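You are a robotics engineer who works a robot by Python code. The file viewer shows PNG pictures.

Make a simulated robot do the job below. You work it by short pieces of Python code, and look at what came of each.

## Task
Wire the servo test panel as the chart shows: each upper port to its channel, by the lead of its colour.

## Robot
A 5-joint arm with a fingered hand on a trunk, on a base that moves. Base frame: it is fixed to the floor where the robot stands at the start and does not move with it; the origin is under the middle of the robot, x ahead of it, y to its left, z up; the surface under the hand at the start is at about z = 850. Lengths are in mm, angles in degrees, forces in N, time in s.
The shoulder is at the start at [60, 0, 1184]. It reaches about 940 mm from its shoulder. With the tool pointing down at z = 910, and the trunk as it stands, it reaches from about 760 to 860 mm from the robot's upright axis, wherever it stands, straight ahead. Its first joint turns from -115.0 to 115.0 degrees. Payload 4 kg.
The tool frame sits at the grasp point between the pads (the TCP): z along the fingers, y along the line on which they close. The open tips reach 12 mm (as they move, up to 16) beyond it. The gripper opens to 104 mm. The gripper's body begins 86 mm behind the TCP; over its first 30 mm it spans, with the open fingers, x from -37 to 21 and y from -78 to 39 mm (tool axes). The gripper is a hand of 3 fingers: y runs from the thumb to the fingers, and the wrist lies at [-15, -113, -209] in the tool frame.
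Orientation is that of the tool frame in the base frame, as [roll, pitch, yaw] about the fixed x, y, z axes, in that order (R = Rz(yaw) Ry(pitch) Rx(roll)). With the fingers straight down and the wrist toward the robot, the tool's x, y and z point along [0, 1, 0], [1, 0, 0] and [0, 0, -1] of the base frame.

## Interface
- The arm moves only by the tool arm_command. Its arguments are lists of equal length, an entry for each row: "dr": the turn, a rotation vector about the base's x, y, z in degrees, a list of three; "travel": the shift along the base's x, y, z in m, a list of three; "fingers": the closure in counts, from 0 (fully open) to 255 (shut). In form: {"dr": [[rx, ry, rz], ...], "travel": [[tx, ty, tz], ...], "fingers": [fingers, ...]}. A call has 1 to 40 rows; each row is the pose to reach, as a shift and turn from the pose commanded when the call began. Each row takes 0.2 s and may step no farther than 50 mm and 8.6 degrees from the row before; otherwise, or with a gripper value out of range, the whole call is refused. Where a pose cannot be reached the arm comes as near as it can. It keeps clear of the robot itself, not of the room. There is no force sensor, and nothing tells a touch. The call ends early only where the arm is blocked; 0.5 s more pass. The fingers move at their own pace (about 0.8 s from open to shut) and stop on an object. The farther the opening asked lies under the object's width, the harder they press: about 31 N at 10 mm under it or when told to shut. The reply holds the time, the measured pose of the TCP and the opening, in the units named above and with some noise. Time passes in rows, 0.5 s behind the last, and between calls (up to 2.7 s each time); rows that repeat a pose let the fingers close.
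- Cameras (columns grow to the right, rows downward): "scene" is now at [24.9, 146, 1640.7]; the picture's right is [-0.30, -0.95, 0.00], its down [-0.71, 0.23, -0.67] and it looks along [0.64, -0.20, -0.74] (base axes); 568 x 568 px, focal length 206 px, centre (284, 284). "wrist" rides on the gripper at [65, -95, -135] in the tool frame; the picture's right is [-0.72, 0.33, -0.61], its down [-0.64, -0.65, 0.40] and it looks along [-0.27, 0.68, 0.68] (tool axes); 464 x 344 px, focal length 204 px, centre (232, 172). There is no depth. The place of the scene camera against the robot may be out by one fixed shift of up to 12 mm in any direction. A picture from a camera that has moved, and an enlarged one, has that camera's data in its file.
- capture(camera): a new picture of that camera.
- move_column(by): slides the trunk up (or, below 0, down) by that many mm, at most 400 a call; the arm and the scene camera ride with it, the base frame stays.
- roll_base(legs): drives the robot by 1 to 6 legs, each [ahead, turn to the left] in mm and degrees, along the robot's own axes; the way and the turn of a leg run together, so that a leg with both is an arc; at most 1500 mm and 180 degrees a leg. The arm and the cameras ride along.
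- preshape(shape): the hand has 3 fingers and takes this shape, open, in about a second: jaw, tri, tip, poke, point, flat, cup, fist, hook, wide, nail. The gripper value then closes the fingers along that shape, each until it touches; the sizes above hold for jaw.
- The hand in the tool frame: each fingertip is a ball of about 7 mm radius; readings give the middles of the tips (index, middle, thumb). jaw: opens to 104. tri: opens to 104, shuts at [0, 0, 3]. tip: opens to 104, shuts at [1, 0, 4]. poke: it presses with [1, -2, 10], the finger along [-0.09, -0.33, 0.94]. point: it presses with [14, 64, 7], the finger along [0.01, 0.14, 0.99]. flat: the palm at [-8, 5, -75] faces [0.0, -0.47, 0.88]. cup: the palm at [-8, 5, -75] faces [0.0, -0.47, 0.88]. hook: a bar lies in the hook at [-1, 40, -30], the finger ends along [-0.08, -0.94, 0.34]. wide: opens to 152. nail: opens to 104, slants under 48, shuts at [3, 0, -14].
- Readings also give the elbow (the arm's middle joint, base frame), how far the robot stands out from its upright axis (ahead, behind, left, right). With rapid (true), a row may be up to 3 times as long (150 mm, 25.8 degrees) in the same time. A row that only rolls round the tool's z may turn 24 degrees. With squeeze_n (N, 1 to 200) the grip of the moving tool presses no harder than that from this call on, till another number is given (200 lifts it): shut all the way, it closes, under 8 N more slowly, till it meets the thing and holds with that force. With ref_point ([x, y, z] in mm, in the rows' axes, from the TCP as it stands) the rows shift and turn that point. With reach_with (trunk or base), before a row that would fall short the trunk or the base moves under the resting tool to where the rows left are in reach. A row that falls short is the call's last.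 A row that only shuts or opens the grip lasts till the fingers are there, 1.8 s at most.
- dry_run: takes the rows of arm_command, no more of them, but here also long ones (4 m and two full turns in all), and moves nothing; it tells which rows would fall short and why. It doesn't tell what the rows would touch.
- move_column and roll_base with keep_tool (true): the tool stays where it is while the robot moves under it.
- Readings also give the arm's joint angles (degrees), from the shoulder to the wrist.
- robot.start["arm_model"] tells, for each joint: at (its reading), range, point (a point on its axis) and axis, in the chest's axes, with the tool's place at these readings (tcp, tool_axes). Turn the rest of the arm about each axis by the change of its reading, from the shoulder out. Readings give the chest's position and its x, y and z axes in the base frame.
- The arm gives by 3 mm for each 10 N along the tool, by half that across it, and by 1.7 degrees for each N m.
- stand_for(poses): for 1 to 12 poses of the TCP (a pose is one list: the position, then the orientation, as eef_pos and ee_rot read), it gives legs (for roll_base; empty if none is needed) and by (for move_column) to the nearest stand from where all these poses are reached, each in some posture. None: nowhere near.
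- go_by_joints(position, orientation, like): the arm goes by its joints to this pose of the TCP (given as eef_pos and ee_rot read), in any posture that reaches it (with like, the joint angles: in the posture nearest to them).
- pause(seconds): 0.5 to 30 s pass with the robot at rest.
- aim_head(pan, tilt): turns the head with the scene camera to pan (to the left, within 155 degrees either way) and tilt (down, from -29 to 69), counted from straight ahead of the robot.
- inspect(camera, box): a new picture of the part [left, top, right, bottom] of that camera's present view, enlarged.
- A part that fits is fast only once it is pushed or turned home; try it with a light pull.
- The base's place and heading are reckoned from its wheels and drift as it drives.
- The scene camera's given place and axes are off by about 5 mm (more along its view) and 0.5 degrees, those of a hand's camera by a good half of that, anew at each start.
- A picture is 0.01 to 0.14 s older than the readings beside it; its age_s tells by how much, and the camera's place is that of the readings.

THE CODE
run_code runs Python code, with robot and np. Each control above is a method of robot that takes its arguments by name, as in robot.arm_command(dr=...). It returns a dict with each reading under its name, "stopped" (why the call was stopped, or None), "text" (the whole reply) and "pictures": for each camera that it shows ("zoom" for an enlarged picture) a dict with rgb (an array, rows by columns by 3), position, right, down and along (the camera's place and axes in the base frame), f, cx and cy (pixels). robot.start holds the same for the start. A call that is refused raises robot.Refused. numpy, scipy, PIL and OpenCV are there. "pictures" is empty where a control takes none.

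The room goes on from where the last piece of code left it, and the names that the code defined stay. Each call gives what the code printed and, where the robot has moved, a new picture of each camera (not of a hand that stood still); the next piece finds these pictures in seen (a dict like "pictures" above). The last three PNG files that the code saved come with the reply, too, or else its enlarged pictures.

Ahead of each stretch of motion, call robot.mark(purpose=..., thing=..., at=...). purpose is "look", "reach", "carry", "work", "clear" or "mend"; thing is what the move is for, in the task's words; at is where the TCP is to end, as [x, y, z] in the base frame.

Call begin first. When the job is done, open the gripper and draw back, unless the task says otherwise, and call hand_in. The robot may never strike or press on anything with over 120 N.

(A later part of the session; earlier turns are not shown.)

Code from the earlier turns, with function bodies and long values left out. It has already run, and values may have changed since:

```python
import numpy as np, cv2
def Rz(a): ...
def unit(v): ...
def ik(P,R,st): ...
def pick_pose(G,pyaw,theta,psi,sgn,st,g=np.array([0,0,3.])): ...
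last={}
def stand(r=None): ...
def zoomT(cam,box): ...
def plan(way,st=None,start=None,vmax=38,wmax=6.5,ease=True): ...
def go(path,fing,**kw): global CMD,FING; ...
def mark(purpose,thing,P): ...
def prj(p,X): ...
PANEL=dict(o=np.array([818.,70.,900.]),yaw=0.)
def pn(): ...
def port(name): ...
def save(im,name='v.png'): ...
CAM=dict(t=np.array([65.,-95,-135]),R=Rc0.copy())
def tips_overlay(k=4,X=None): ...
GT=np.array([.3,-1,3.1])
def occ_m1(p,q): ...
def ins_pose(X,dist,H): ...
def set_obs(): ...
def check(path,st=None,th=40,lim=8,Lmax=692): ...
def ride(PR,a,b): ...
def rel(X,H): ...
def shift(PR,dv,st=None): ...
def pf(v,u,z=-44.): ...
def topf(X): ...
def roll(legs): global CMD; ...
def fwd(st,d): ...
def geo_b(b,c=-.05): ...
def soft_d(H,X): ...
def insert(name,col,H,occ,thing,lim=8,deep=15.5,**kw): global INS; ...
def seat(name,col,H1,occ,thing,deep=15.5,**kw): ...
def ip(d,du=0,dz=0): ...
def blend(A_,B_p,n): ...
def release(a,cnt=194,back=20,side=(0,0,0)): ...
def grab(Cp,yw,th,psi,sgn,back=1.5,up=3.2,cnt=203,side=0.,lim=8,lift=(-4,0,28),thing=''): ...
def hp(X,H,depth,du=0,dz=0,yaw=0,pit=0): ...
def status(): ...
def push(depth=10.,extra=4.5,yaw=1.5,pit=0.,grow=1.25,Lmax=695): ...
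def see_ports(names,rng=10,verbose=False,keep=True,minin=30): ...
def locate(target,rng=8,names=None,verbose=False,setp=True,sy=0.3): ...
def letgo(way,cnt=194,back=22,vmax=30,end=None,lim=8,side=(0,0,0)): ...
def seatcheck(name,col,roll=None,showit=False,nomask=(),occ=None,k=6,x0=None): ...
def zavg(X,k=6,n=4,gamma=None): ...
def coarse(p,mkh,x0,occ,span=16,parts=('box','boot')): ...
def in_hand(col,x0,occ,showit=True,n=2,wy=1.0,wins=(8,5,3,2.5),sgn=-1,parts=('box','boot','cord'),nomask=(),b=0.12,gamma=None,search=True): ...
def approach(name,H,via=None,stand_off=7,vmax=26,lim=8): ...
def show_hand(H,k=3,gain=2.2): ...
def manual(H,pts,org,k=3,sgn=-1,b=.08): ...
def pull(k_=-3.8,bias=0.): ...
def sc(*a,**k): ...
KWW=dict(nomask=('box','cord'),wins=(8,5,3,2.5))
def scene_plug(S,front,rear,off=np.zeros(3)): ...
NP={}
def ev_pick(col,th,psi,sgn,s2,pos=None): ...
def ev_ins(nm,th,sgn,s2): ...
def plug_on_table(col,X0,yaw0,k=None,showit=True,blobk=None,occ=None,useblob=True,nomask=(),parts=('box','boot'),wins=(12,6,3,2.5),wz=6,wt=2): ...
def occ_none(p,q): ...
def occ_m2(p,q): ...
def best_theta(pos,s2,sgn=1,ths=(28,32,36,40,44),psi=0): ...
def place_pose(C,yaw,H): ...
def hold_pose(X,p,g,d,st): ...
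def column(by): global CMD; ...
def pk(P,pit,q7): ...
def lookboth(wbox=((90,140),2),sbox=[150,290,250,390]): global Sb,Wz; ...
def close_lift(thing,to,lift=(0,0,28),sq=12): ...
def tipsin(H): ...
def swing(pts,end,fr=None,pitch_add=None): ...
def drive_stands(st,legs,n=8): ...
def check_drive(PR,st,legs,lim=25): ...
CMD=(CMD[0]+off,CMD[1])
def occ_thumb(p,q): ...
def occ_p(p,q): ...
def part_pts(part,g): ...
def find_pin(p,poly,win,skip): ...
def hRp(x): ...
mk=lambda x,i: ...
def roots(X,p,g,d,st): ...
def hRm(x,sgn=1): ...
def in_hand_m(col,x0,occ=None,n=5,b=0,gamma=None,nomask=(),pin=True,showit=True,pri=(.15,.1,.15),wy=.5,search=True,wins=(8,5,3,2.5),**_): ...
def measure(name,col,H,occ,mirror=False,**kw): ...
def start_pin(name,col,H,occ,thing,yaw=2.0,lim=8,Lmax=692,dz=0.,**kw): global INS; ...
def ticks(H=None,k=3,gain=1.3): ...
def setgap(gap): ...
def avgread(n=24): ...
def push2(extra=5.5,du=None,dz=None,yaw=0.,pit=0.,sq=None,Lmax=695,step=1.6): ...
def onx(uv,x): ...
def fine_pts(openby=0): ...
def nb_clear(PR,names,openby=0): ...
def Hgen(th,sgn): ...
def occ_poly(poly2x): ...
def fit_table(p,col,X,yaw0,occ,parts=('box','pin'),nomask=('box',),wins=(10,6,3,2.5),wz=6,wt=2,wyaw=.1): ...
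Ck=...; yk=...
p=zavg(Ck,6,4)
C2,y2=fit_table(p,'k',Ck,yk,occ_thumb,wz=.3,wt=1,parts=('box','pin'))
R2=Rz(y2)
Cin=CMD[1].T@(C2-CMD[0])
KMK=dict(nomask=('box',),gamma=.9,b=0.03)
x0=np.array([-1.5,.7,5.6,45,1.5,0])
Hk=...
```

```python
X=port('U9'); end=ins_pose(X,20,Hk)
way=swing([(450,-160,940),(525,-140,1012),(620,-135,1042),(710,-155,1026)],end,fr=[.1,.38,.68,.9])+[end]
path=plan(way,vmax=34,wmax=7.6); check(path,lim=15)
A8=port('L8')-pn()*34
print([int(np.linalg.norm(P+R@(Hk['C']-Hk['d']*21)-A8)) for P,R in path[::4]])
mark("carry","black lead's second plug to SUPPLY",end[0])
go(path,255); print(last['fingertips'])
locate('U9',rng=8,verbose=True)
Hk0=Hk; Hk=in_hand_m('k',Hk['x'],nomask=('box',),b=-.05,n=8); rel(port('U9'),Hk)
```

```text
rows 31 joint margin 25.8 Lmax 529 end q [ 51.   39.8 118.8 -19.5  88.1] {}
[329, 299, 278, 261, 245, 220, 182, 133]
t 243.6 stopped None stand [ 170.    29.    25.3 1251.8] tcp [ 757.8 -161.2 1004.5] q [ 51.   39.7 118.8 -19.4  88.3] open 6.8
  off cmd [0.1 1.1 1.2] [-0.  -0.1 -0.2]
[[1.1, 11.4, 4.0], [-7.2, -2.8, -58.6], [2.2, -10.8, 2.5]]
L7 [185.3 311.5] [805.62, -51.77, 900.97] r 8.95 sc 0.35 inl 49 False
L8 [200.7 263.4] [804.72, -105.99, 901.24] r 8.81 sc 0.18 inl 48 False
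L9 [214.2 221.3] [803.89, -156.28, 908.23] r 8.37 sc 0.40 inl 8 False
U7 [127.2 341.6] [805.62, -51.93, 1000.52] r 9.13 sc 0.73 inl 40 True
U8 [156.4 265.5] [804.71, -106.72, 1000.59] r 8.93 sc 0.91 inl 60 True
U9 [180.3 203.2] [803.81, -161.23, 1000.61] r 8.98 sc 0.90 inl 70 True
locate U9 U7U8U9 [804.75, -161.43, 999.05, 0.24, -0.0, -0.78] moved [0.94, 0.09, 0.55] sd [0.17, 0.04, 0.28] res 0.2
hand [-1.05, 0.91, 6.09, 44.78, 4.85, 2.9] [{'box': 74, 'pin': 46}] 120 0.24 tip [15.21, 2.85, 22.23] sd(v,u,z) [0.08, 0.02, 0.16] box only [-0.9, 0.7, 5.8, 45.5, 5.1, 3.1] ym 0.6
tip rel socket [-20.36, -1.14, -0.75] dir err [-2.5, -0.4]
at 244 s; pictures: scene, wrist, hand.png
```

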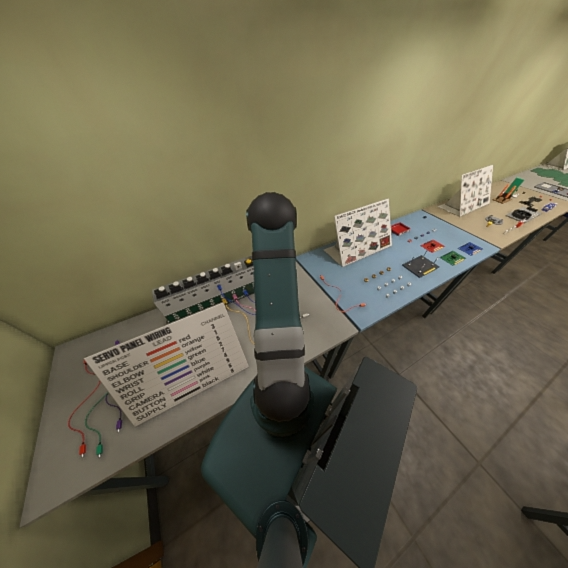

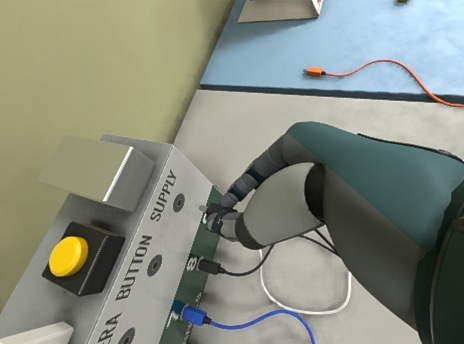

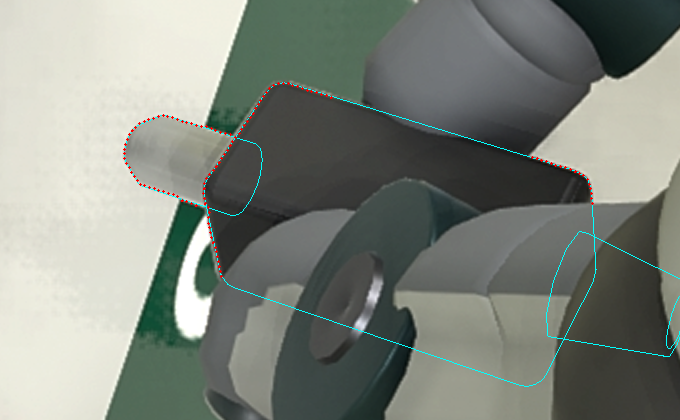

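```python
start_pin('U9','k',Hk,occ_p,"black plug into SUPPLY",yaw=-.5,mirror=True,nomask=('box',),b=-.05,n=6); ticks()
```

```text
rows 2 joint margin 31.2 Lmax 449 end q [ 49.6  42.6 112.2 -16.4  87.3] {'panel': (23, 'finger'), 'servos': (32, 'finger')}
t 245.8 stopped None stand [ 169.4   28.    25.3 1253.3] tcp [ 782.7 -162.5 1004.3] q [ 50.   41.8 114.2 -17.6  86.9] open 6.8
  off cmd [-2.  -0.3  0.4] [ 0.   0.1 -0. ]
locate U9 U8U9 [806.5, -161.59, 999.11, -0.02, 0.0, -0.91] moved [1.76, -0.16, 0.05] sd [0.13, 0.04, 0.27] res 0.2
hand [-2.03, 1.22, 6.1, 43.07, 5.01, 0.79] [{'box': 79, 'pin': 29}] 87 0.19 tip [14.7, 3.23, 21.75] sd(v,u,z) [0.09, 0.03, 0.19] box only [-2.0, 1.2, 6.1, 43.3, 5.1, 0.9] ym 0.5
tip rel socket [4.07, -0.05, -0.25] dir err [-1.4, 1.5]
  lag [ 1.8 -0.1  0.1] tips [0.8, 10.8, 4.2] [0.3, -10.5, 3.1]
at 246 s; pictures: scene, wrist, hand.png
```

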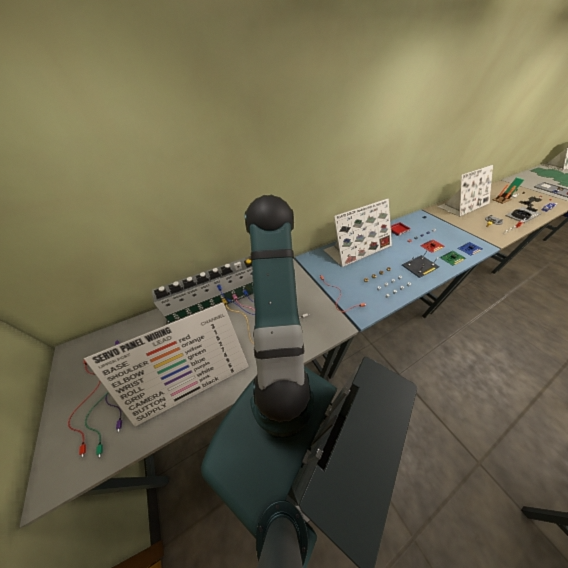

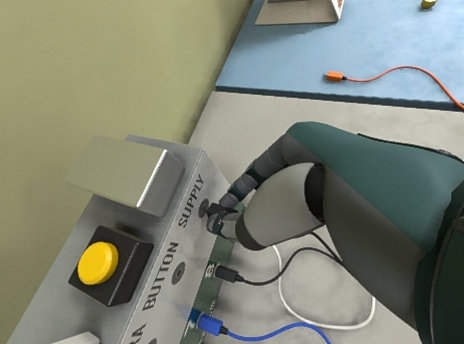

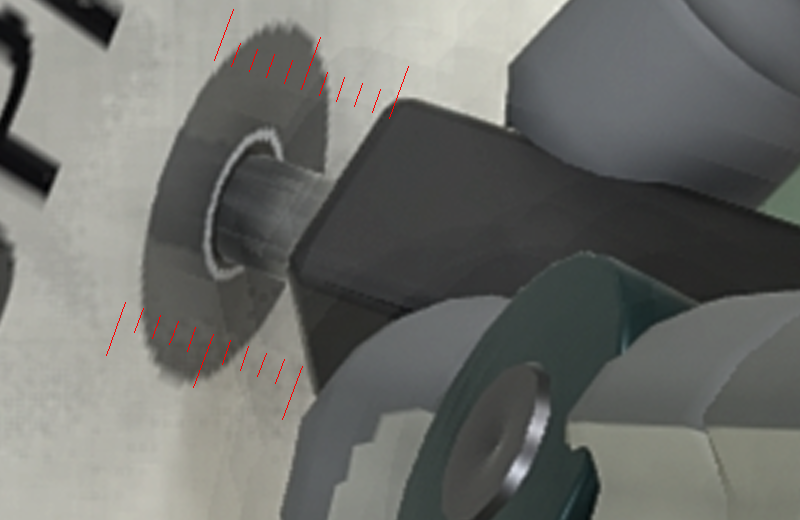

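```python
def give(lag=5.5):
    z=Rz(-PANEL['yaw'])@CMD[1][:,2]; return lag*z[0]*z[1:]/(1+z[0]**2)
print(give()); INS['kw']['pin']=False
g_=give(4.5); push2(extra=7.5,du=g_[0]*.7,dz=g_[1]*.7,yaw=0,pit=0,sq=16,step=2.2); ticks()
```

```text
[ 0.9 -1.6]
rows 7 joint margin 33.1 Lmax 456 end q [ 49.4  42.9 110.7 -14.   85.8] {'panel': (19, 'finger'), 'servos': (27, 'finger')}
t 247.5 stopped None stand [ 168.4   28.5   25.3 1252.3] tcp [ 791.2 -163.7 1005.1] q [ 49.7  42.2 111.6 -13.9  85.4] open 7.9
  off cmd [-5.3 -1.3  1.3] [-0.1  0.3 -0. ]
locate U9  [804.75, -161.43, 999.05, 0.0, 0.0, -0.95] moved [0.0, 0.0, 0.0] sd [10.0, 10.0, 10.0] res -1.0
hand [-2.86, 1.16, 4.72, 45.52, 4.84, -1.21] [{'box': 74}] 73 0.14 tip [13.2, 3.1, 21.07] sd(v,u,z) [0.09, 0.03, 0.16] box only [-2.9, 1.2, 4.7, 45.5, 4.8, -1.2] ym 0.6
tip rel socket [15.93, 0.73, -1.41] dir err [1.2, -2.1]
  lag [0. 0. 0.] tips [0.8, 10.8, 4.2] [0.5, -10.3, 3.4]
at 247 s; pictures: scene, wrist, hand.png
```

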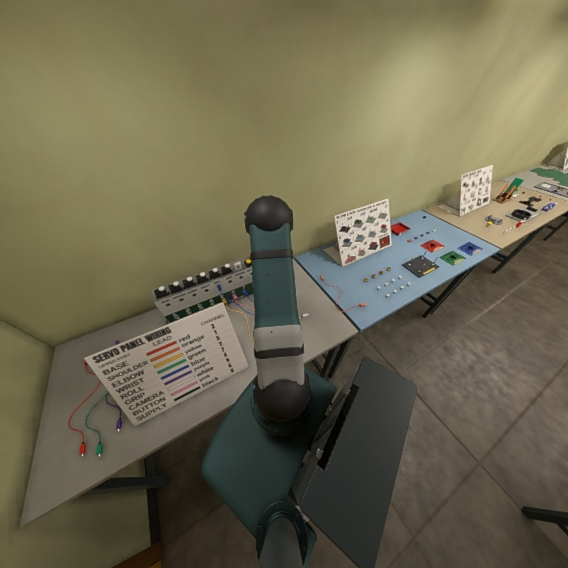

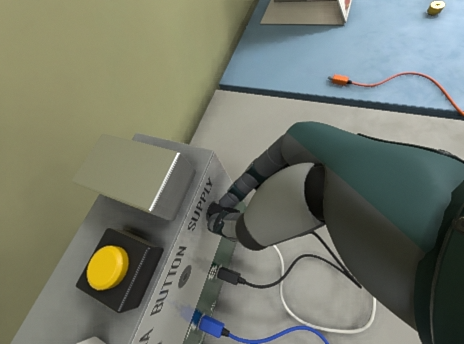

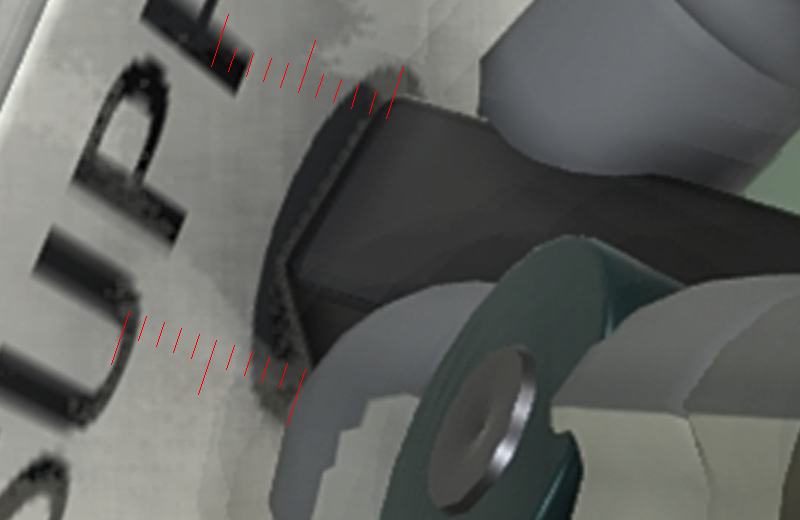

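```python
setgap(0.1)
pull(k_=-4.0); ticks()
```

```text
depth 9.9 lag [ 6.   0.7 -1.4]
t 248.2 stopped None stand [ 170.2   29.3   25.4 1252. ] tcp [ 788.6 -162.4 1005.4] q [ 50.   41.7 112.6 -14.9  85.1] open 7.7
  off cmd [2.2 0.4 0.3] [-0.1  0.1 -0.1]
locate U9 U8U9 [802.96, -161.53, 999.7, -0.05, 0.0, -0.87] moved [-1.79, -0.1, 0.65] sd [0.2, 0.08, 0.42] res 0.2
hand [-1.2, 1.32, 6.28, 45.12, 5.31, 0.15] [{'box': 76}] 76 0.14 tip [14.96, 3.45, 22.51] sd(v,u,z) [0.1, 0.03, 0.18] box only [-1.2, 1.3, 6.3, 45.1, 5.3, 0.2] ym 0.6
tip rel socket [9.97, 0.01, -0.71] dir err [0.6, -2.0]
  lag [-1.8 -0.1  0.6] tips [0.8, 10.8, 4.2] [1.7, -10.2, 3.3]
HOLDS
at 248 s; pictures: scene, wrist, hand.png
```

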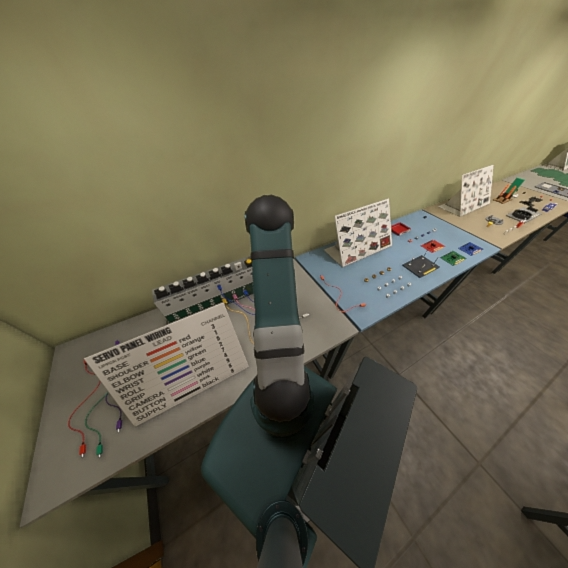

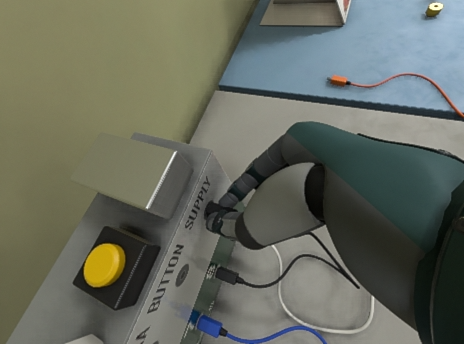

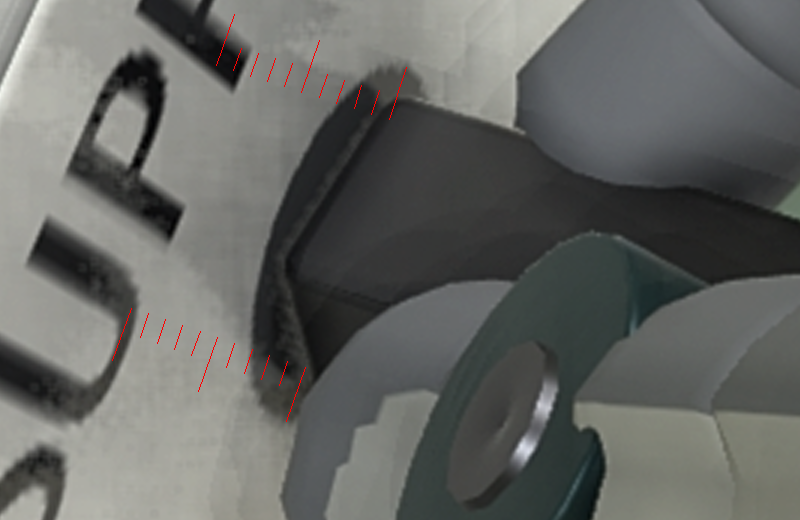

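```python
S=zoomT('scene',[270,280,350,360])
im=cv2.resize(S['rgb'],None,fx=1.6,fy=1.6,interpolation=cv2.INTER_CUBIC)
for k in 'kw':
    cv2.circle(im,tuple((prj(S,pf(*NP[k][0]))*1.6).astype(int).tolist()),4,(255,0,0),1)
save(im,'s.png')
for th in (24,28,32,36,40):
    P,R,m=pick_pose(pf(*NP['w'][0]),NP['w'][1]+PANEL['yaw'],th,0,-1,stand(),GT)
    print(th,ev_pick('w',th,0,-1,stand()),ik(P,R,stand())[0],ev_ins('U7',th,-1,stand()),ik(*hp(port('U7'),Hgen(th,-1),0),stand())[0])
```

```text
24 w mis  -6.5 L 370 mar  19 chart (171, 'cam') [ 67.9  55.9 128.1 -47.1 -36.5] U7 L 500 mar  40 {'panel': (9, 'finger'), 'servos': (17, 'finger')} [  31.8   39.9  103.3   17.7 -110.8]
28 w mis  -2.5 L 366 mar  18 chart (170, 'cam') [ 67.5  56.9 128.8 -50.8 -41.5] U7 L 487 mar  37 {'panel': (12, 'finger'), 'servos': (20, 'finger')} [  31.8   39.1  106.3   12.5 -113.7]
32 w mis   1.1 L 363 mar  17 chart (169, 'cam') [ 67.1  58.1 129.4 -54.9 -46.1] U7 L 474 mar  35 {'panel': (15, 'finger'), 'servos': (23, 'finger')} [  31.8   38.4  109.2    7.2 -116.7]
36 w mis   4.3 L 360 mar  17 chart (169, 'cam') [ 66.7  59.6 129.9 -59.2 -50.4] U7 L 462 mar  32 {'panel': (18, 'finger'), 'servos': (26, 'finger')} [  31.8   38.   111.9    2.  -119.9]
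40 w mis   7.1 L 358 mar  16 chart (169, 'cam') [ 66.4  61.3 130.3 -63.8 -54.4] U7 L 450 mar  30 {'panel': (21, 'finger'), 'servos': (29, 'finger')} [  31.9   37.8  114.3   -3.2 -123.3]
at 248 s; pictures: s.png
```

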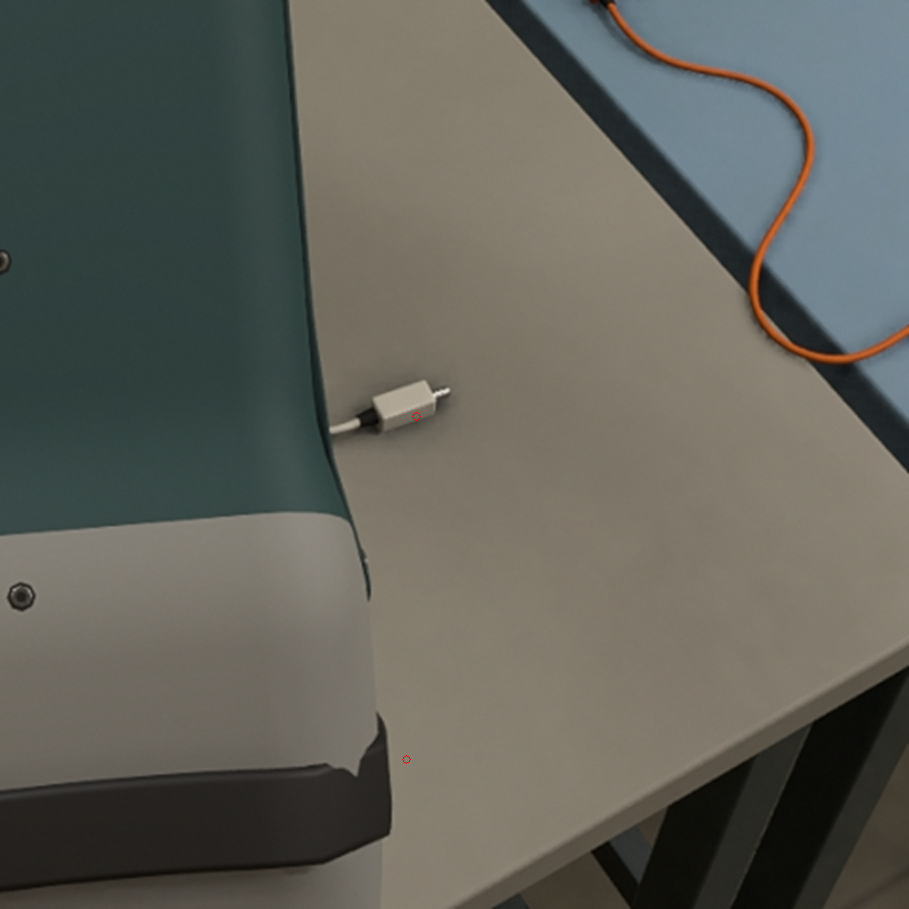

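```python
(v,u),yw=NP['w']; yw+=PANEL['yaw']; G=pf(v,u,-44)
hov=pick_pose(G+np.array([0,0,36]),yw,33,0,-1,stand(),GT)[:2]
a=shift(CMD,pn()*1.5); b=shift(a,-a[1][:,2]*22)
way=swing([(725,-215,1050),(635,-262,1030),(565,-262,955)],hov,fr=[.08,.5,.88])+[hov]
path=[a,a]+plan([b]+way,start=a,vmax=34,wmax=7.6); check(path)
mark("clear","black plug",path[5][0]); go(path[:6],194)
mark("reach","white lead's free plug",hov[0]); go(path[6:],199)
Cw,yw=plug_on_table('w',G,yw,useblob=False,nomask=('box',))
```

```text
rows 22 joint margin 12.3 Lmax 447 end q [ 67.   51.5 133.3 -52.7 -47.2] {'panel': (27, 'finger'), 'servos': (35, 'finger')}
t 249.8 stopped None stand [ 169.9   29.4   25.3 1250.9] tcp [ 711.  -224.8 1049.8] q [ 59.1  31.1 121.6 -13.9  68.9] open 25.3
  off cmd [ 0.3 -0.3  0.2] [0.2 0.1 0. ]
t 253.5 stopped None stand [ 170.1   29.4   25.3 1250.9] tcp [ 547.6 -255.4  895.1] q [ 67.1  51.2 133.4 -52.5 -47.3] open 21.0
  off cmd [-1.  -1.2  1.3] [ 0.   0.1 -0.2]
plug w [549.31, -255.52, -98.98, 0.31, -0.32, 0.09] 144 138 0.08 panel frame [-253.8 -318.3  -43.7]
at 253 s; pictures: scene, wrist, plug.png
```

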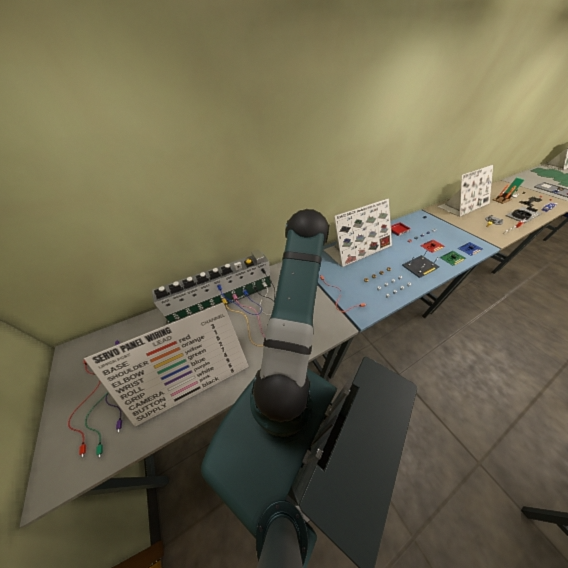

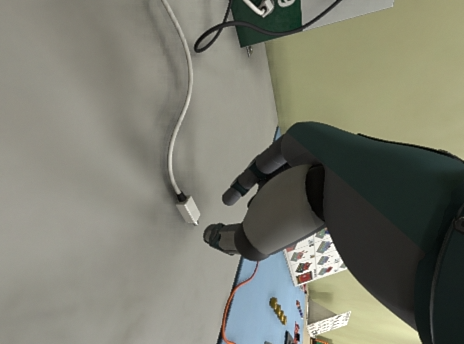

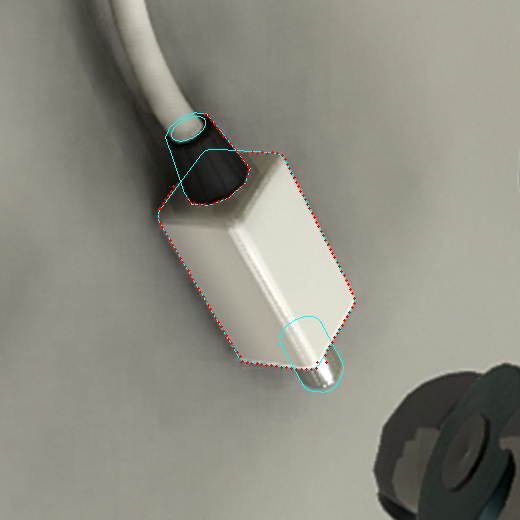

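```python
grab(Cw,yw,32,0,-1,back=1.8,up=2.3,cnt=199,thing="white lead's free plug")
R2=Rz(yw); tp_=[(R2.T@(CMD[0]+CMD[1]@np.array(t)-Cw)).round(1) for t in (last['fingertips'][0],last['fingertips'][2])]; print(tp_)
Cin=CMD[1].T@(Cw-CMD[0])
assert all(abs(t[0]+1.8)<4 and abs(abs(t[1])-18)<4 for t in tp_)
close_lift("white lead's second plug to CAMERA",port('U7')-pn()*45,sq=13)
x0=np.r_[Cin,32,0,0]; print(x0)
Hw=in_hand('w',x0,occ_m2,n=3,**KWW); tipsin(Hw)
```

```text
mis 2.7
rows 5 joint margin 14.2 Lmax 363 end q [ 66.7  57.4 129.7 -54.5 -46.1] {'table': (29, 'thumb')}
t 254.8 stopped None stand [ 170.    29.6   25.3 1250.9] tcp [ 550.  -252.6  861.6] q [ 66.8  57.2 129.8 -54.3 -46.2] open 21.0
  off cmd [-0.7 -0.2  1.1] [-0.1  0.3  0. ]
[[-0.5, 17.2, 3.7], [-9.3, -3.9, -47.1], [0.3, -20.4, 2.4]]
[array([-1.7, 18.2,  2.2]), array([ -1.3, -19.4,   2.9])]
t 255.5 stopped None stand [ 170.    29.7   25.3 1250.9] tcp [ 549.9 -252.2  862.5] q [ 66.7  57.1 129.9 -54.3 -46.2] open 2.3
  off cmd [-0.8  0.2  2. ] [0.  0.1 0. ]
[0.3, 12.1, 5.6] [0.1, -13.3, 2.7]
Traceback (most recent call last):
  File "code140", line 5, in <module>
    close_lift("white lead's second plug to CAMERA",port('U7')-pn()*45,sq=13)
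    ~~~~~~~~~~^^^^^^^^^^^^^^^^^^^^^^^^^^^^^^^^^^^^^^^^^^^^^^^^^^^^^^^^^^^^^^^
  File "code93", line 4, in close_lift
    assert 17<t[0][1]-t[2][1]<25 and abs(t[0][0]-t[2][0])<5,'pinch looks wrong'
           ^^^^^^^^^^^^^^^^^^^^^^^^^^^^^^^^^^^^^^^^^^^^^^^^
AssertionError: pinch looks wrong
at 256 s; pictures: scene, wrist, tips.png
```

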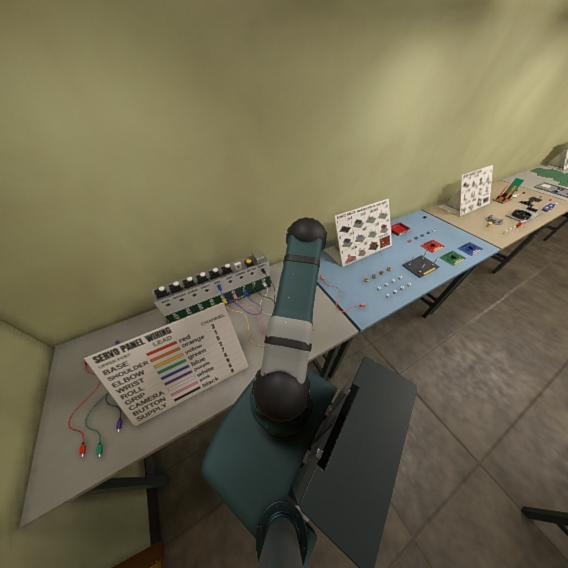

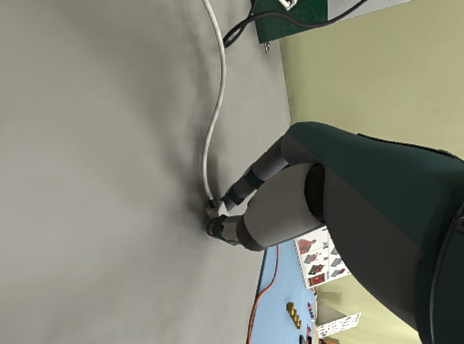

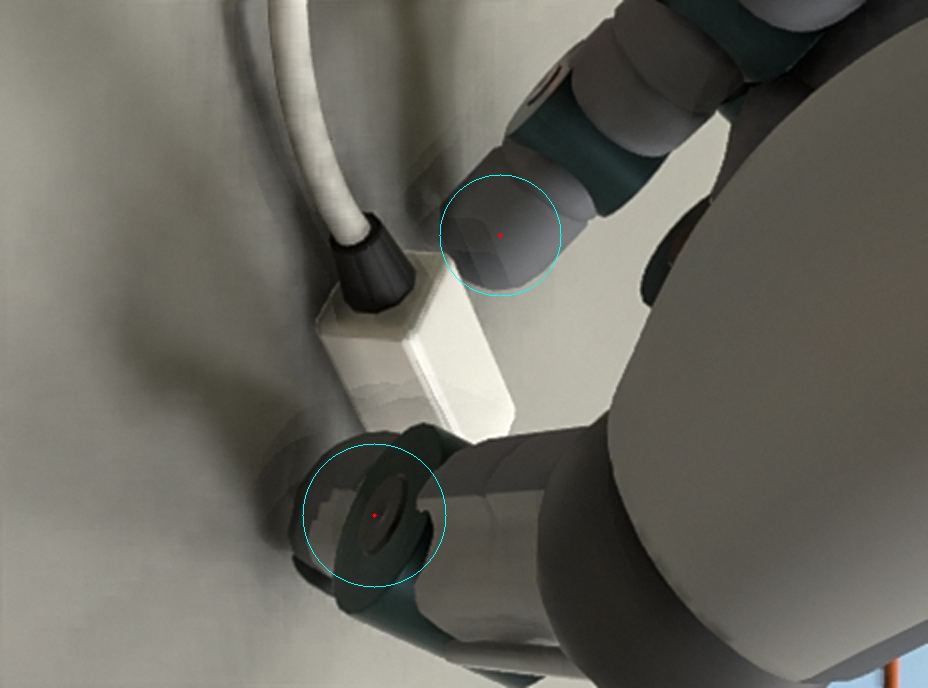

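```python
x0=np.r_[Cin,32,0,0]; print(x0)
Hw=in_hand('w',x0,occ_m2,n=3,**KWW); tipsin(Hw)
save(tips_overlay(5),'tips.png')
```

```text
[-0.  -1.1  6.  32.   0.   0. ]
hand [-0.24, 0.1, 8.84, 32.72, -2.73, 1.75] 104 96 0.27 tip [-19.57, -0.99, 21.26] ym -0.3
tips in plug frame [array([-2.8, 11.9,  2.1]), array([ -3. , -13.4,   5.4])]
at 256 s; pictures: hand.png, tips.png
```

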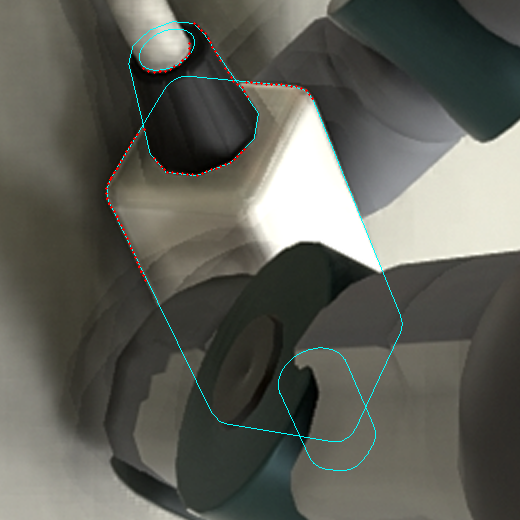

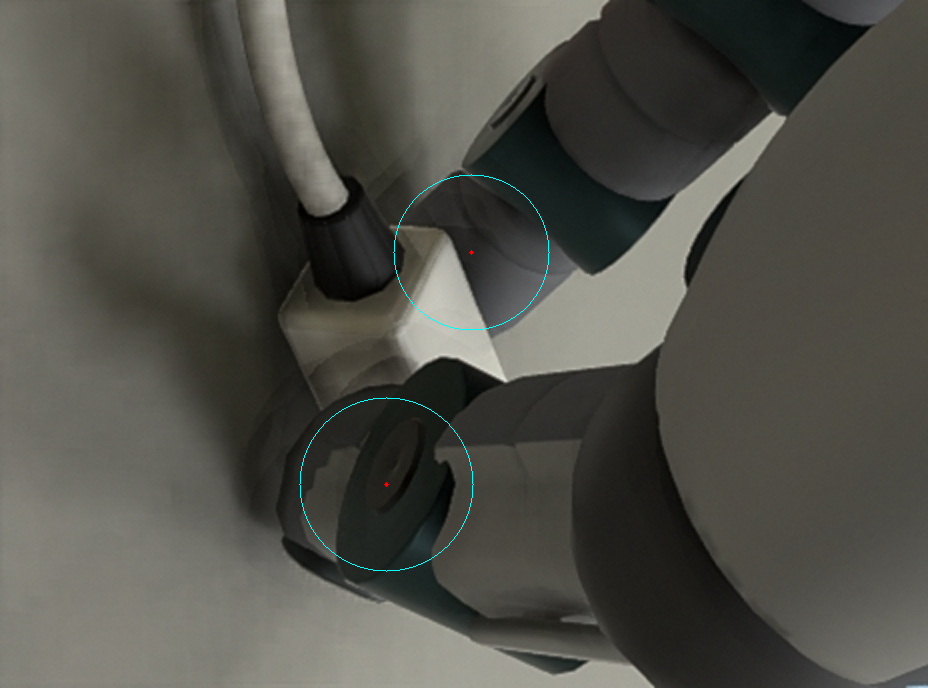

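```python
X=port('U7'); end=ins_pose(X,12,Hw)
up_=shift(CMD,(0,2,28))
way=[up_]+swing([(555,-215,955),(590,-135,1015),(665,-75,1028),(728,-54,1012)],end,fr=[.15,.5,.8,.95])+[end]
path=plan(way,vmax=30,wmax=7); check(path,lim=15)
mark("carry","white lead's second plug to CAMERA",end[0])
go(path,255); print(last['fingertips'])
locate('U7',rng=8,verbose=True)
Hw=in_hand('w',Hw['x'],occ_m2,n=4,**KWW); rel(port('U7'),Hw); tipsin(Hw)
```

```text
rows 20 joint margin 3.4 Lmax 453 end q [  31.9   36.8  111.5    7.8 -119.5] {}
t 260.1 stopped None stand [ 170.1   29.5   25.3 1250.9] tcp [ 765.2  -44.4 1005.4] q [  31.9   36.7  111.9    7.5 -119.7] open 6.6
  off cmd [-1.5  1.4  1. ] [-0.2 -0.1  0.3]
[[1.5, 8.7, 4.1], [-8.5, -1.6, -59.2], [0.1, -12.8, 3.4]]
L1 [379.9  99.4] [811.92, 272.06, 903.81] r 8.90 sc 0.87 inl 58 True
L2 [355.  111.7] [811.03, 218.35, 903.46] r 8.86 sc 0.88 inl 56 True
L3 [328.4 124.8] [810.13, 163.75, 902.93] r 9.54 sc 0.47 inl 22 False
L5 [269.5 154. ] [808.5, 65.0, 899.9] r 8.55 sc 0.40 inl 15 False
L6 [236.6 170.3] [807.48, 3.59, 897.07] r 8.08 sc 0.52 inl 26 False
L7 [201.1 187.8] [806.56, -51.6, 901.56] r 9.51 sc 0.36 inl 35 False
L8 [162.7 206.8] [805.65, -106.71, 901.6] r 8.81 sc 0.36 inl 51 False
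L9 [121.  227.5] [804.72, -163.26, 899.57] r 7.36 sc 0.46 inl 24 False
U1 [456.5 111.2] [811.92, 271.82, 1001.99] r 8.82 sc 0.78 inl 54 True
U2 [427. 128.] [811.03, 218.1, 1001.9] r 8.83 sc 0.92 inl 57 True
U7 [230. 240.] [806.46, -57.71, 1004.17] r 8.56 sc 0.45 inl 5 False
U8 [176.6 270.3] [805.65, -106.94, 1000.48] r 8.92 sc 0.91 inl 66 True
U9 [116.5 304.5] [804.74, -161.59, 1000.32] r 8.99 sc 0.70 inl 49 True
locate U7 L1L2U1U2U8U9 [808.09, -52.34, 999.5, 0.06, 0.04, -1.17] moved [1.52, -0.9, 0.45] sd [0.17, 0.09, 0.13] res 0.6
hand [0.62, -0.85, 7.31, 33.39, -1.42, -1.86] 131 122 0.13 tip [-18.58, -1.42, 19.96] ym -1.8
tip rel socket [-15.06, 0.85, 0.3] dir err [0.7, -1.4]
tips in plug frame [array([-2.7,  9.4,  2.5]), array([ -1.4, -12.1,   3.2])]
at 260 s; pictures: scene, wrist, hand.png
```

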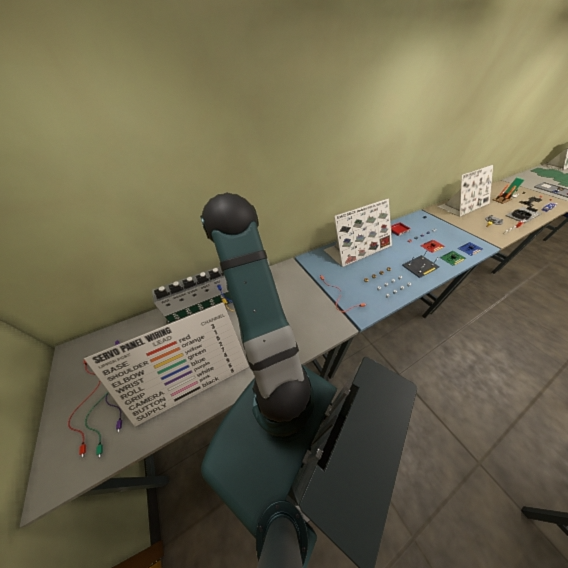

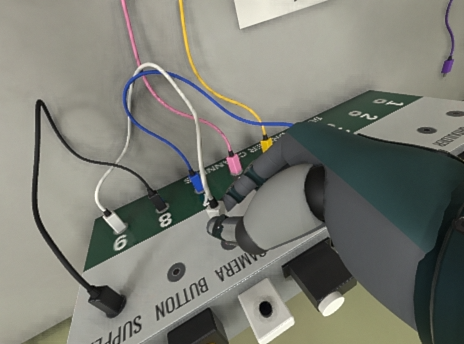

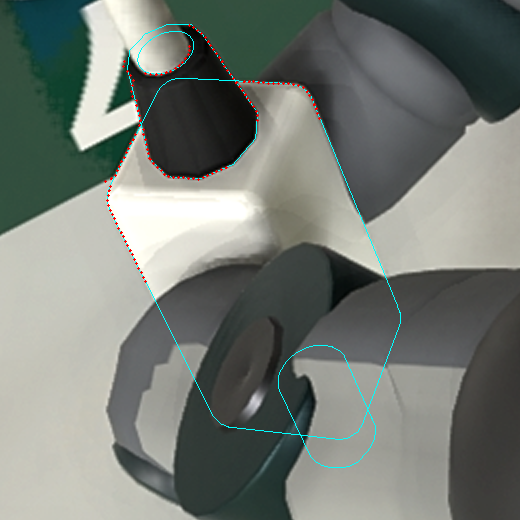

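```python
start_pin('U7','w',Hw,occ_m2,"white plug into CAMERA",yaw=1.2,n=4,**KWW)
```

```text
rows 2 joint margin 36.9 Lmax 477 end q [  31.7   39.9  106.1    8.7 -119.9] {'panel': (14, 'finger'), 'servos': (22, 'finger')}
t 262.0 stopped None stand [ 169.4   29.7   25.3 1250.9] tcp [ 786.9  -47.3 1003.9] q [  31.9   39.   108.1    8.  -120.4] open 5.4
  off cmd [-1.2  0.5  0.4] [-0.   0.3  0.3]
locate U7 L1L2L3U1U2U3U8U9 [809.21, -51.91, 999.72, 0.09, -0.35, -1.22] moved [1.12, 0.43, 0.22] sd [0.11, 0.07, 0.09] res 0.8
hand [1.3, -0.43, 6.99, 32.52, 0.5, -1.1] 142 128 0.1 tip [-18.09, -0.23, 19.35] ym -1.4
tip rel socket [4.6, 0.05, -0.88] dir err [3.2, -0.8]
  lag [1.1 0.4 0.2] tips [0.7, 8.7, 5.0] [1.5, -12.2, 3.2]
at 262 s; pictures: scene, wrist, hand.png
```

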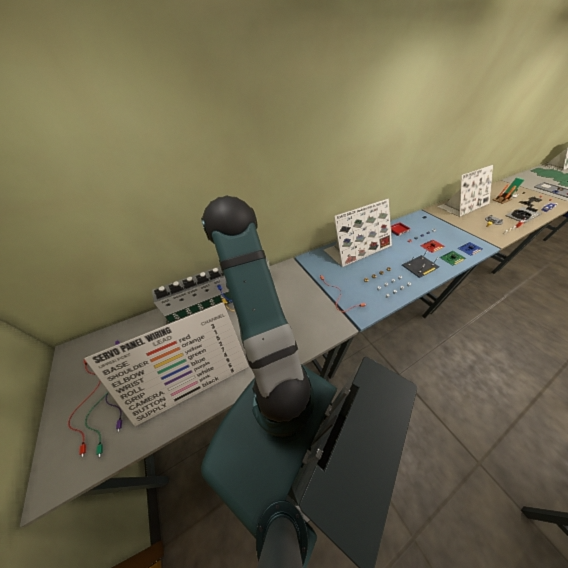

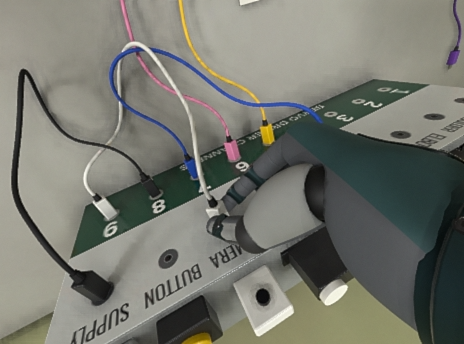

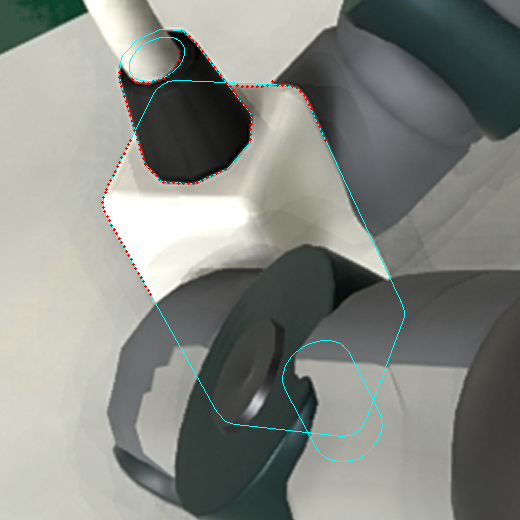

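```python
g_=give(4.5); print(g_); push2(extra=7.5,du=g_[0]*.7+.3,dz=g_[1]*.7,yaw=.8,pit=0,sq=16,step=2.2)
```

```text
[-1.1 -1.1]
rows 7 joint margin 39.1 Lmax 480 end q [  31.8   40.3  105.4    8.4 -117.3] {'panel': (9, 'finger'), 'servos': (17, 'finger')}
t 263.9 stopped None stand [ 169.2   30.3   25.3 1252.1] tcp [ 794.1  -47.7 1003. ] q [  31.7   40.   106.2    8.3 -117.7] open 5.4
  off cmd [-5.9  0.4 -0.1] [-0.2  0.3  0.5]
locate U7 L4U2U3U8U9 [813.2, -52.86, 999.62, 0.15, -0.39, -1.34] moved [5.1, -0.52, 0.12] sd [0.08, 0.07, 0.07] res 0.2
hand [3.06, 0.22, 5.71, 32.13, -1.79, -1.59] 154 145 0.12 tip [-16.41, -0.49, 17.93] ym -0.2
tip rel socket [10.2, -0.06, -0.55] dir err [-0.6, 1.9]
  lag [ 5.1 -0.4  0.1] tips [0.6, 10.5, 4.5] [2.4, -11.5, 2.6]
at 264 s; pictures: scene, wrist, hand.png
```

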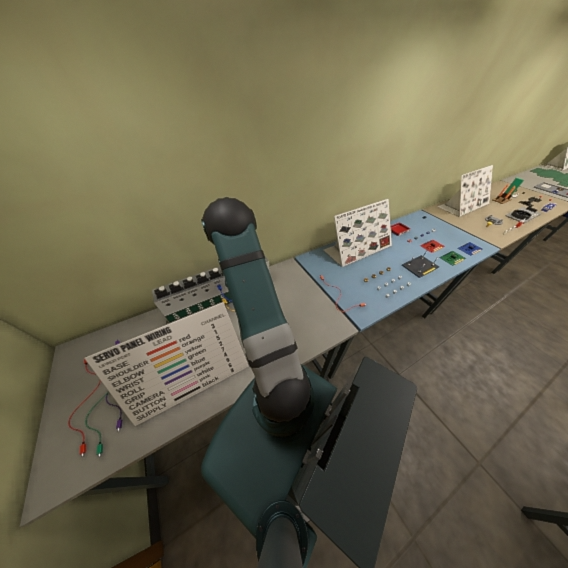

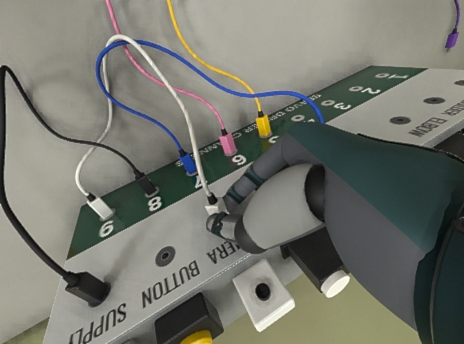

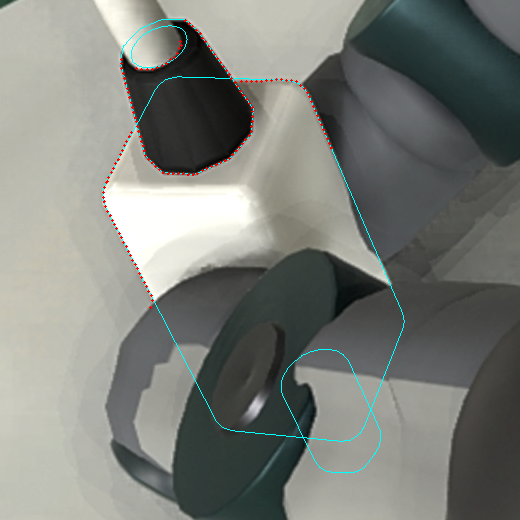

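```python
ok=pull(k_=-4.0)
o_=PANEL['o'].copy(); locate('U7'); save(sc('U9','k',nomask=('box','boot','cord')),'seat.png'); PANEL['o']=o_
```

```text
t 265.0 stopped None stand [ 170.7   29.    25.3 1252.6] tcp [ 792.9  -46.9 1005.6] q [  31.7   39.3  107.5    7.1 -117.7] open 5.1
  off cmd [2.1 0.5 2.1] [-0.3 -0.1  0.2]
locate U7 L1L2L3L4U1U2U3U8U9 [805.52, -52.23, 998.8, 0.12, 0.15, -1.28] moved [-2.58, 0.11, -0.7] sd [0.09, 0.06, 0.08] res 0.7
hand [2.41, -0.32, 6.7, 33.72, 3.22, -6.51] 133 123 0.13 tip [-16.69, 0.97, 19.45] ym -0.2
tip rel socket [9.84, 0.16, -1.11] dir err [1.9, -2.8]
  lag [-2.6  0.1 -0.7] tips [3.0, 10.0, 5.2] [1.4, -10.9, 1.8]
HOLDS
locate U7 L1L2L3L4U1U2U3U8U9 [805.53, -52.23, 998.78, 0.13, 0.15, -1.28] moved [-2.56, 0.11, -0.72] sd [0.09, 0.06, 0.08] res 0.6
seat U9 k gap -0.13 [0.1, -0.1, 1.4, 0.3, 24.2] 320 259
at 265 s; pictures: scene, wrist, hand.png, seat.png
```

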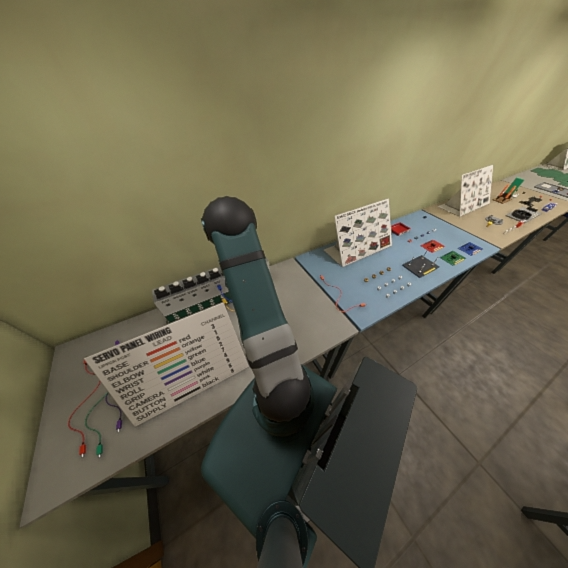

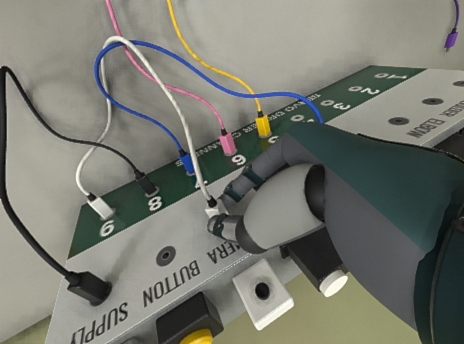

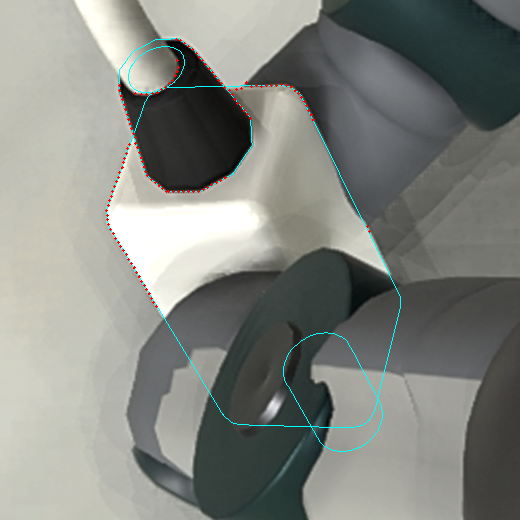

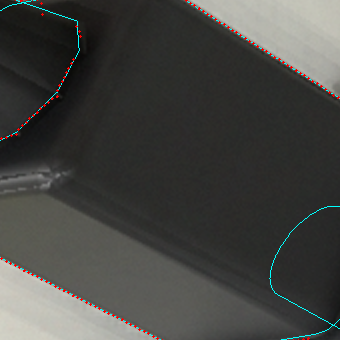

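```python
def hover_ray(G,yw,th,sgn,dist=45,st=None):
    st=st or stand(); P,R,m=pick_pose(G+[0,0,2.3],yw,th,0,sgn,st,GT); d=unit(P+R@CAM['t']-G)
    return pick_pose(G+[0,0,2.3]+d*dist,yw,th,0,sgn,st,GT)[:2]
(v,u),yw=NP['p']; yw+=PANEL['yaw']; G=pf(v,u,-44)
hov=hover_ray(G,yw,43,1,46)
a=shift(CMD,pn()*2); b=shift(a,-a[1][:,2]*22)
way=swing([(735,-25,1065),(620,-60,1060),(505,-120,985)],hov,fr=[.05,.4,.82])+[hov]
path=[a,a]+plan([b]+way,start=a,vmax=38,wmax=7.6); check(path)
print([nb_clear(PR,['U5','U7'],4) for PR in path[1:7]])
mark("clear","white plug",path[5][0]); go(path[:6],194)
mark("reach","pink lead's free plug",hov[0]); go(path[6:],199)
Cp,yp=plug_on_table('p',G,yw,useblob=False,occ=occ_thumb,parts=('box','pin'))
```

```text
rows 18 joint margin 28.0 Lmax 530 end q [  56.1   65.7   93.6   75.  -122.8] {'chart': (37, 'palm'), 'panel': (16, 'finger'), 'servos': (24, 'finger')}
[{'U5': (37, 35), 'U7': (-1, 19)}, {'U5': (39, 35), 'U7': (8, 19)}, {'U5': (63, 59), 'U7': (32, 33)}, {'U5': (86, 83), 'U7': (62, 59)}, {'U5': (110, 100), 'U7': (83, 72)}, {'U5': (136, 120), 'U7': (105, 86)}]
t 266.7 stopped None stand [ 170.3   28.9   25.3 1252.6] tcp [ 703.5  -27.9 1065.4] q [  30.7   23.5  118.9   21.2 -118.2] open 26.6
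  off cmd [0.4 1.7 0.9] [-0.1 -0.2  0.2]
t 269.6 stopped None stand [ 170.3   28.9   25.3 1252.6] tcp [ 461.4 -131.1  896.7] q [  56.2   65.7   93.4   75.1 -122.8] open 21.6
  off cmd [-0.1 -0.7 -0.7] [-0.1 -0.  -0.2]
plug p [440.55, -113.5, -166.16, 0.3, 0.13, 0.03] 61 60 0.19 panel frame [-365.9 -179.4  -43.7]
at 270 s; pictures: scene, wrist, plug.png
```

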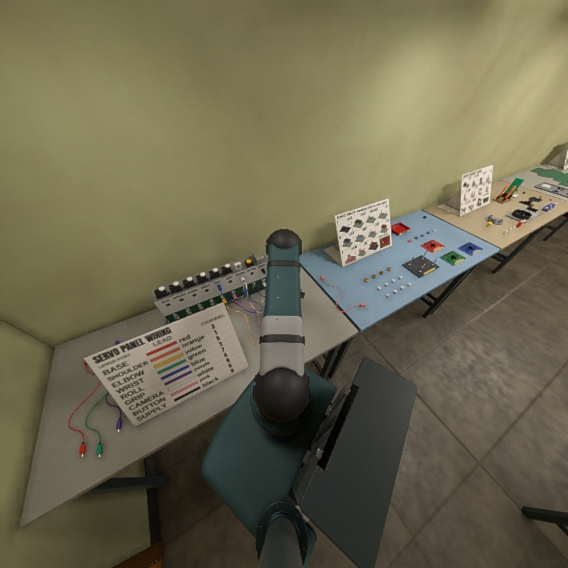

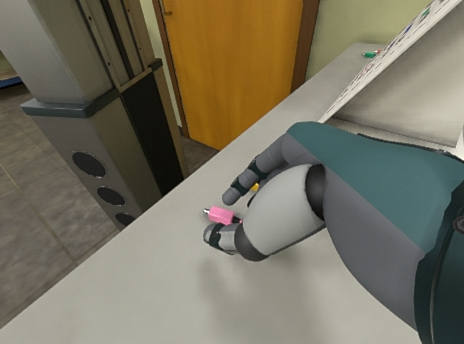

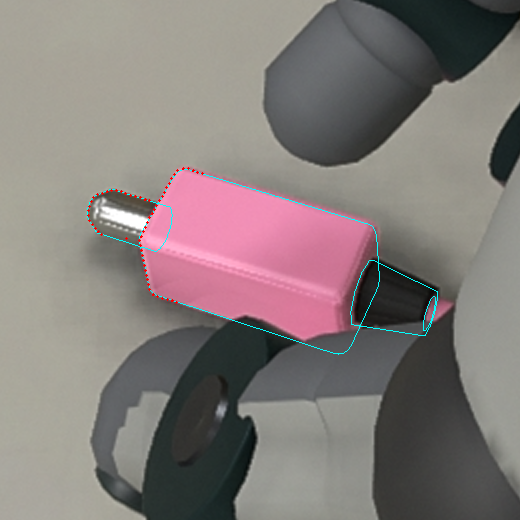

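```python
def close_lift(thing,to,lift=(0,0,28),sq=13):
    a=CMD; go([a],255,squeeze_n=sq); t=last['fingertips']; print(t[0],t[2])
    assert 17<t[0][1]-t[2][1]<27.5 and abs(t[0][0]-t[2][0])<5,'pinch looks wrong'
    mark("carry",thing,to); go(plan([shift(a,lift)],vmax=14),255); t=last['fingertips']; print(t[0],t[2])
def tips_vs(C,yaw):
    R2=Rz(yaw); tp_=[(R2.T@(CMD[0]+CMD[1]@np.array(t)-C)).round(1) for t in (last['fingertips'][0],last['fingertips'][2])]; print('tips vs plug',tp_)
    assert all(abs(t[0]+1.8)<5 and abs(abs(t[1])-18)<4 for t in tp_); return CMD[1].T@(C-CMD[0])
grab(Cp,yp,44,0,1,back=1.8,up=2.4,cnt=199,thing="pink lead's free plug")
Cin=tips_vs(Cp,yp)
close_lift("pink lead's second plug to BUTTON",port('U8')-pn()*45)
Hp=in_hand_m('p',np.r_[Cin,44,0,0],b=0); tipsin(Hp)
```

```text
mis 4.3
rows 7 joint margin 40.5 Lmax 527 end q [  54.5   70.2   94.4   70.3 -121.9] {'table': (19, 'finger')}
t 271.5 stopped None stand [ 170.1   29.    25.3 1252.6] tcp [ 443.8 -111.1  862.2] q [  54.5   69.8   94.8   70.2 -122. ] open 21.9
  off cmd [-0.4  0.3  2. ] [ 0.  -0.1 -0.1]
[[-0.1, 19.4, 3.3], [-9.0, -3.8, -46.8], [-0.2, -18.7, 2.9]]
tips vs plug [array([ -0.4, -20.4,   2. ]), array([-3.6, 17.6,  2.2])]
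t 272.2 stopped None stand [ 170.1   29.    25.3 1252.6] tcp [ 443.9 -110.9  862.3] q [  54.5   69.8   94.7   70.3 -122. ] open 5.7
  off cmd [-0.4  0.4  2.1] [ 0.  -0.1 -0.1]
[-0.5, 12.1, 4.9] [1.6, -13.3, 4.4]
t 273.7 stopped None stand [ 170.3   28.8   25.3 1252.6] tcp [ 445.2 -112.   888.2] q [  54.5   65.6   97.7   71.5 -122.1] open 6.7
  off cmd [ 0.9 -0.7 -0. ] [-0.  -0.2  0. ]
[1.5, 11.7, 4.1] [-0.5, -11.5, 2.6]
hand [-1.62, -0.38, 5.91, 45.08, 0.32, 0.85] [{'box': 84, 'pin': 48}] 121 0.28 tip [14.62, -0.25, 22.2] sd(v,u,z) [0.06, 0.04, 0.09] box only [-1.8, -0.1, 6.3, 42.7, -1.0, 1.9] ym 0.4
tips in plug frame [array([ 1. , 12. , -3.7]), array([ -1.6, -11.2,  -3. ])]
at 274 s; pictures: scene, wrist, tips.png, hand.png
```

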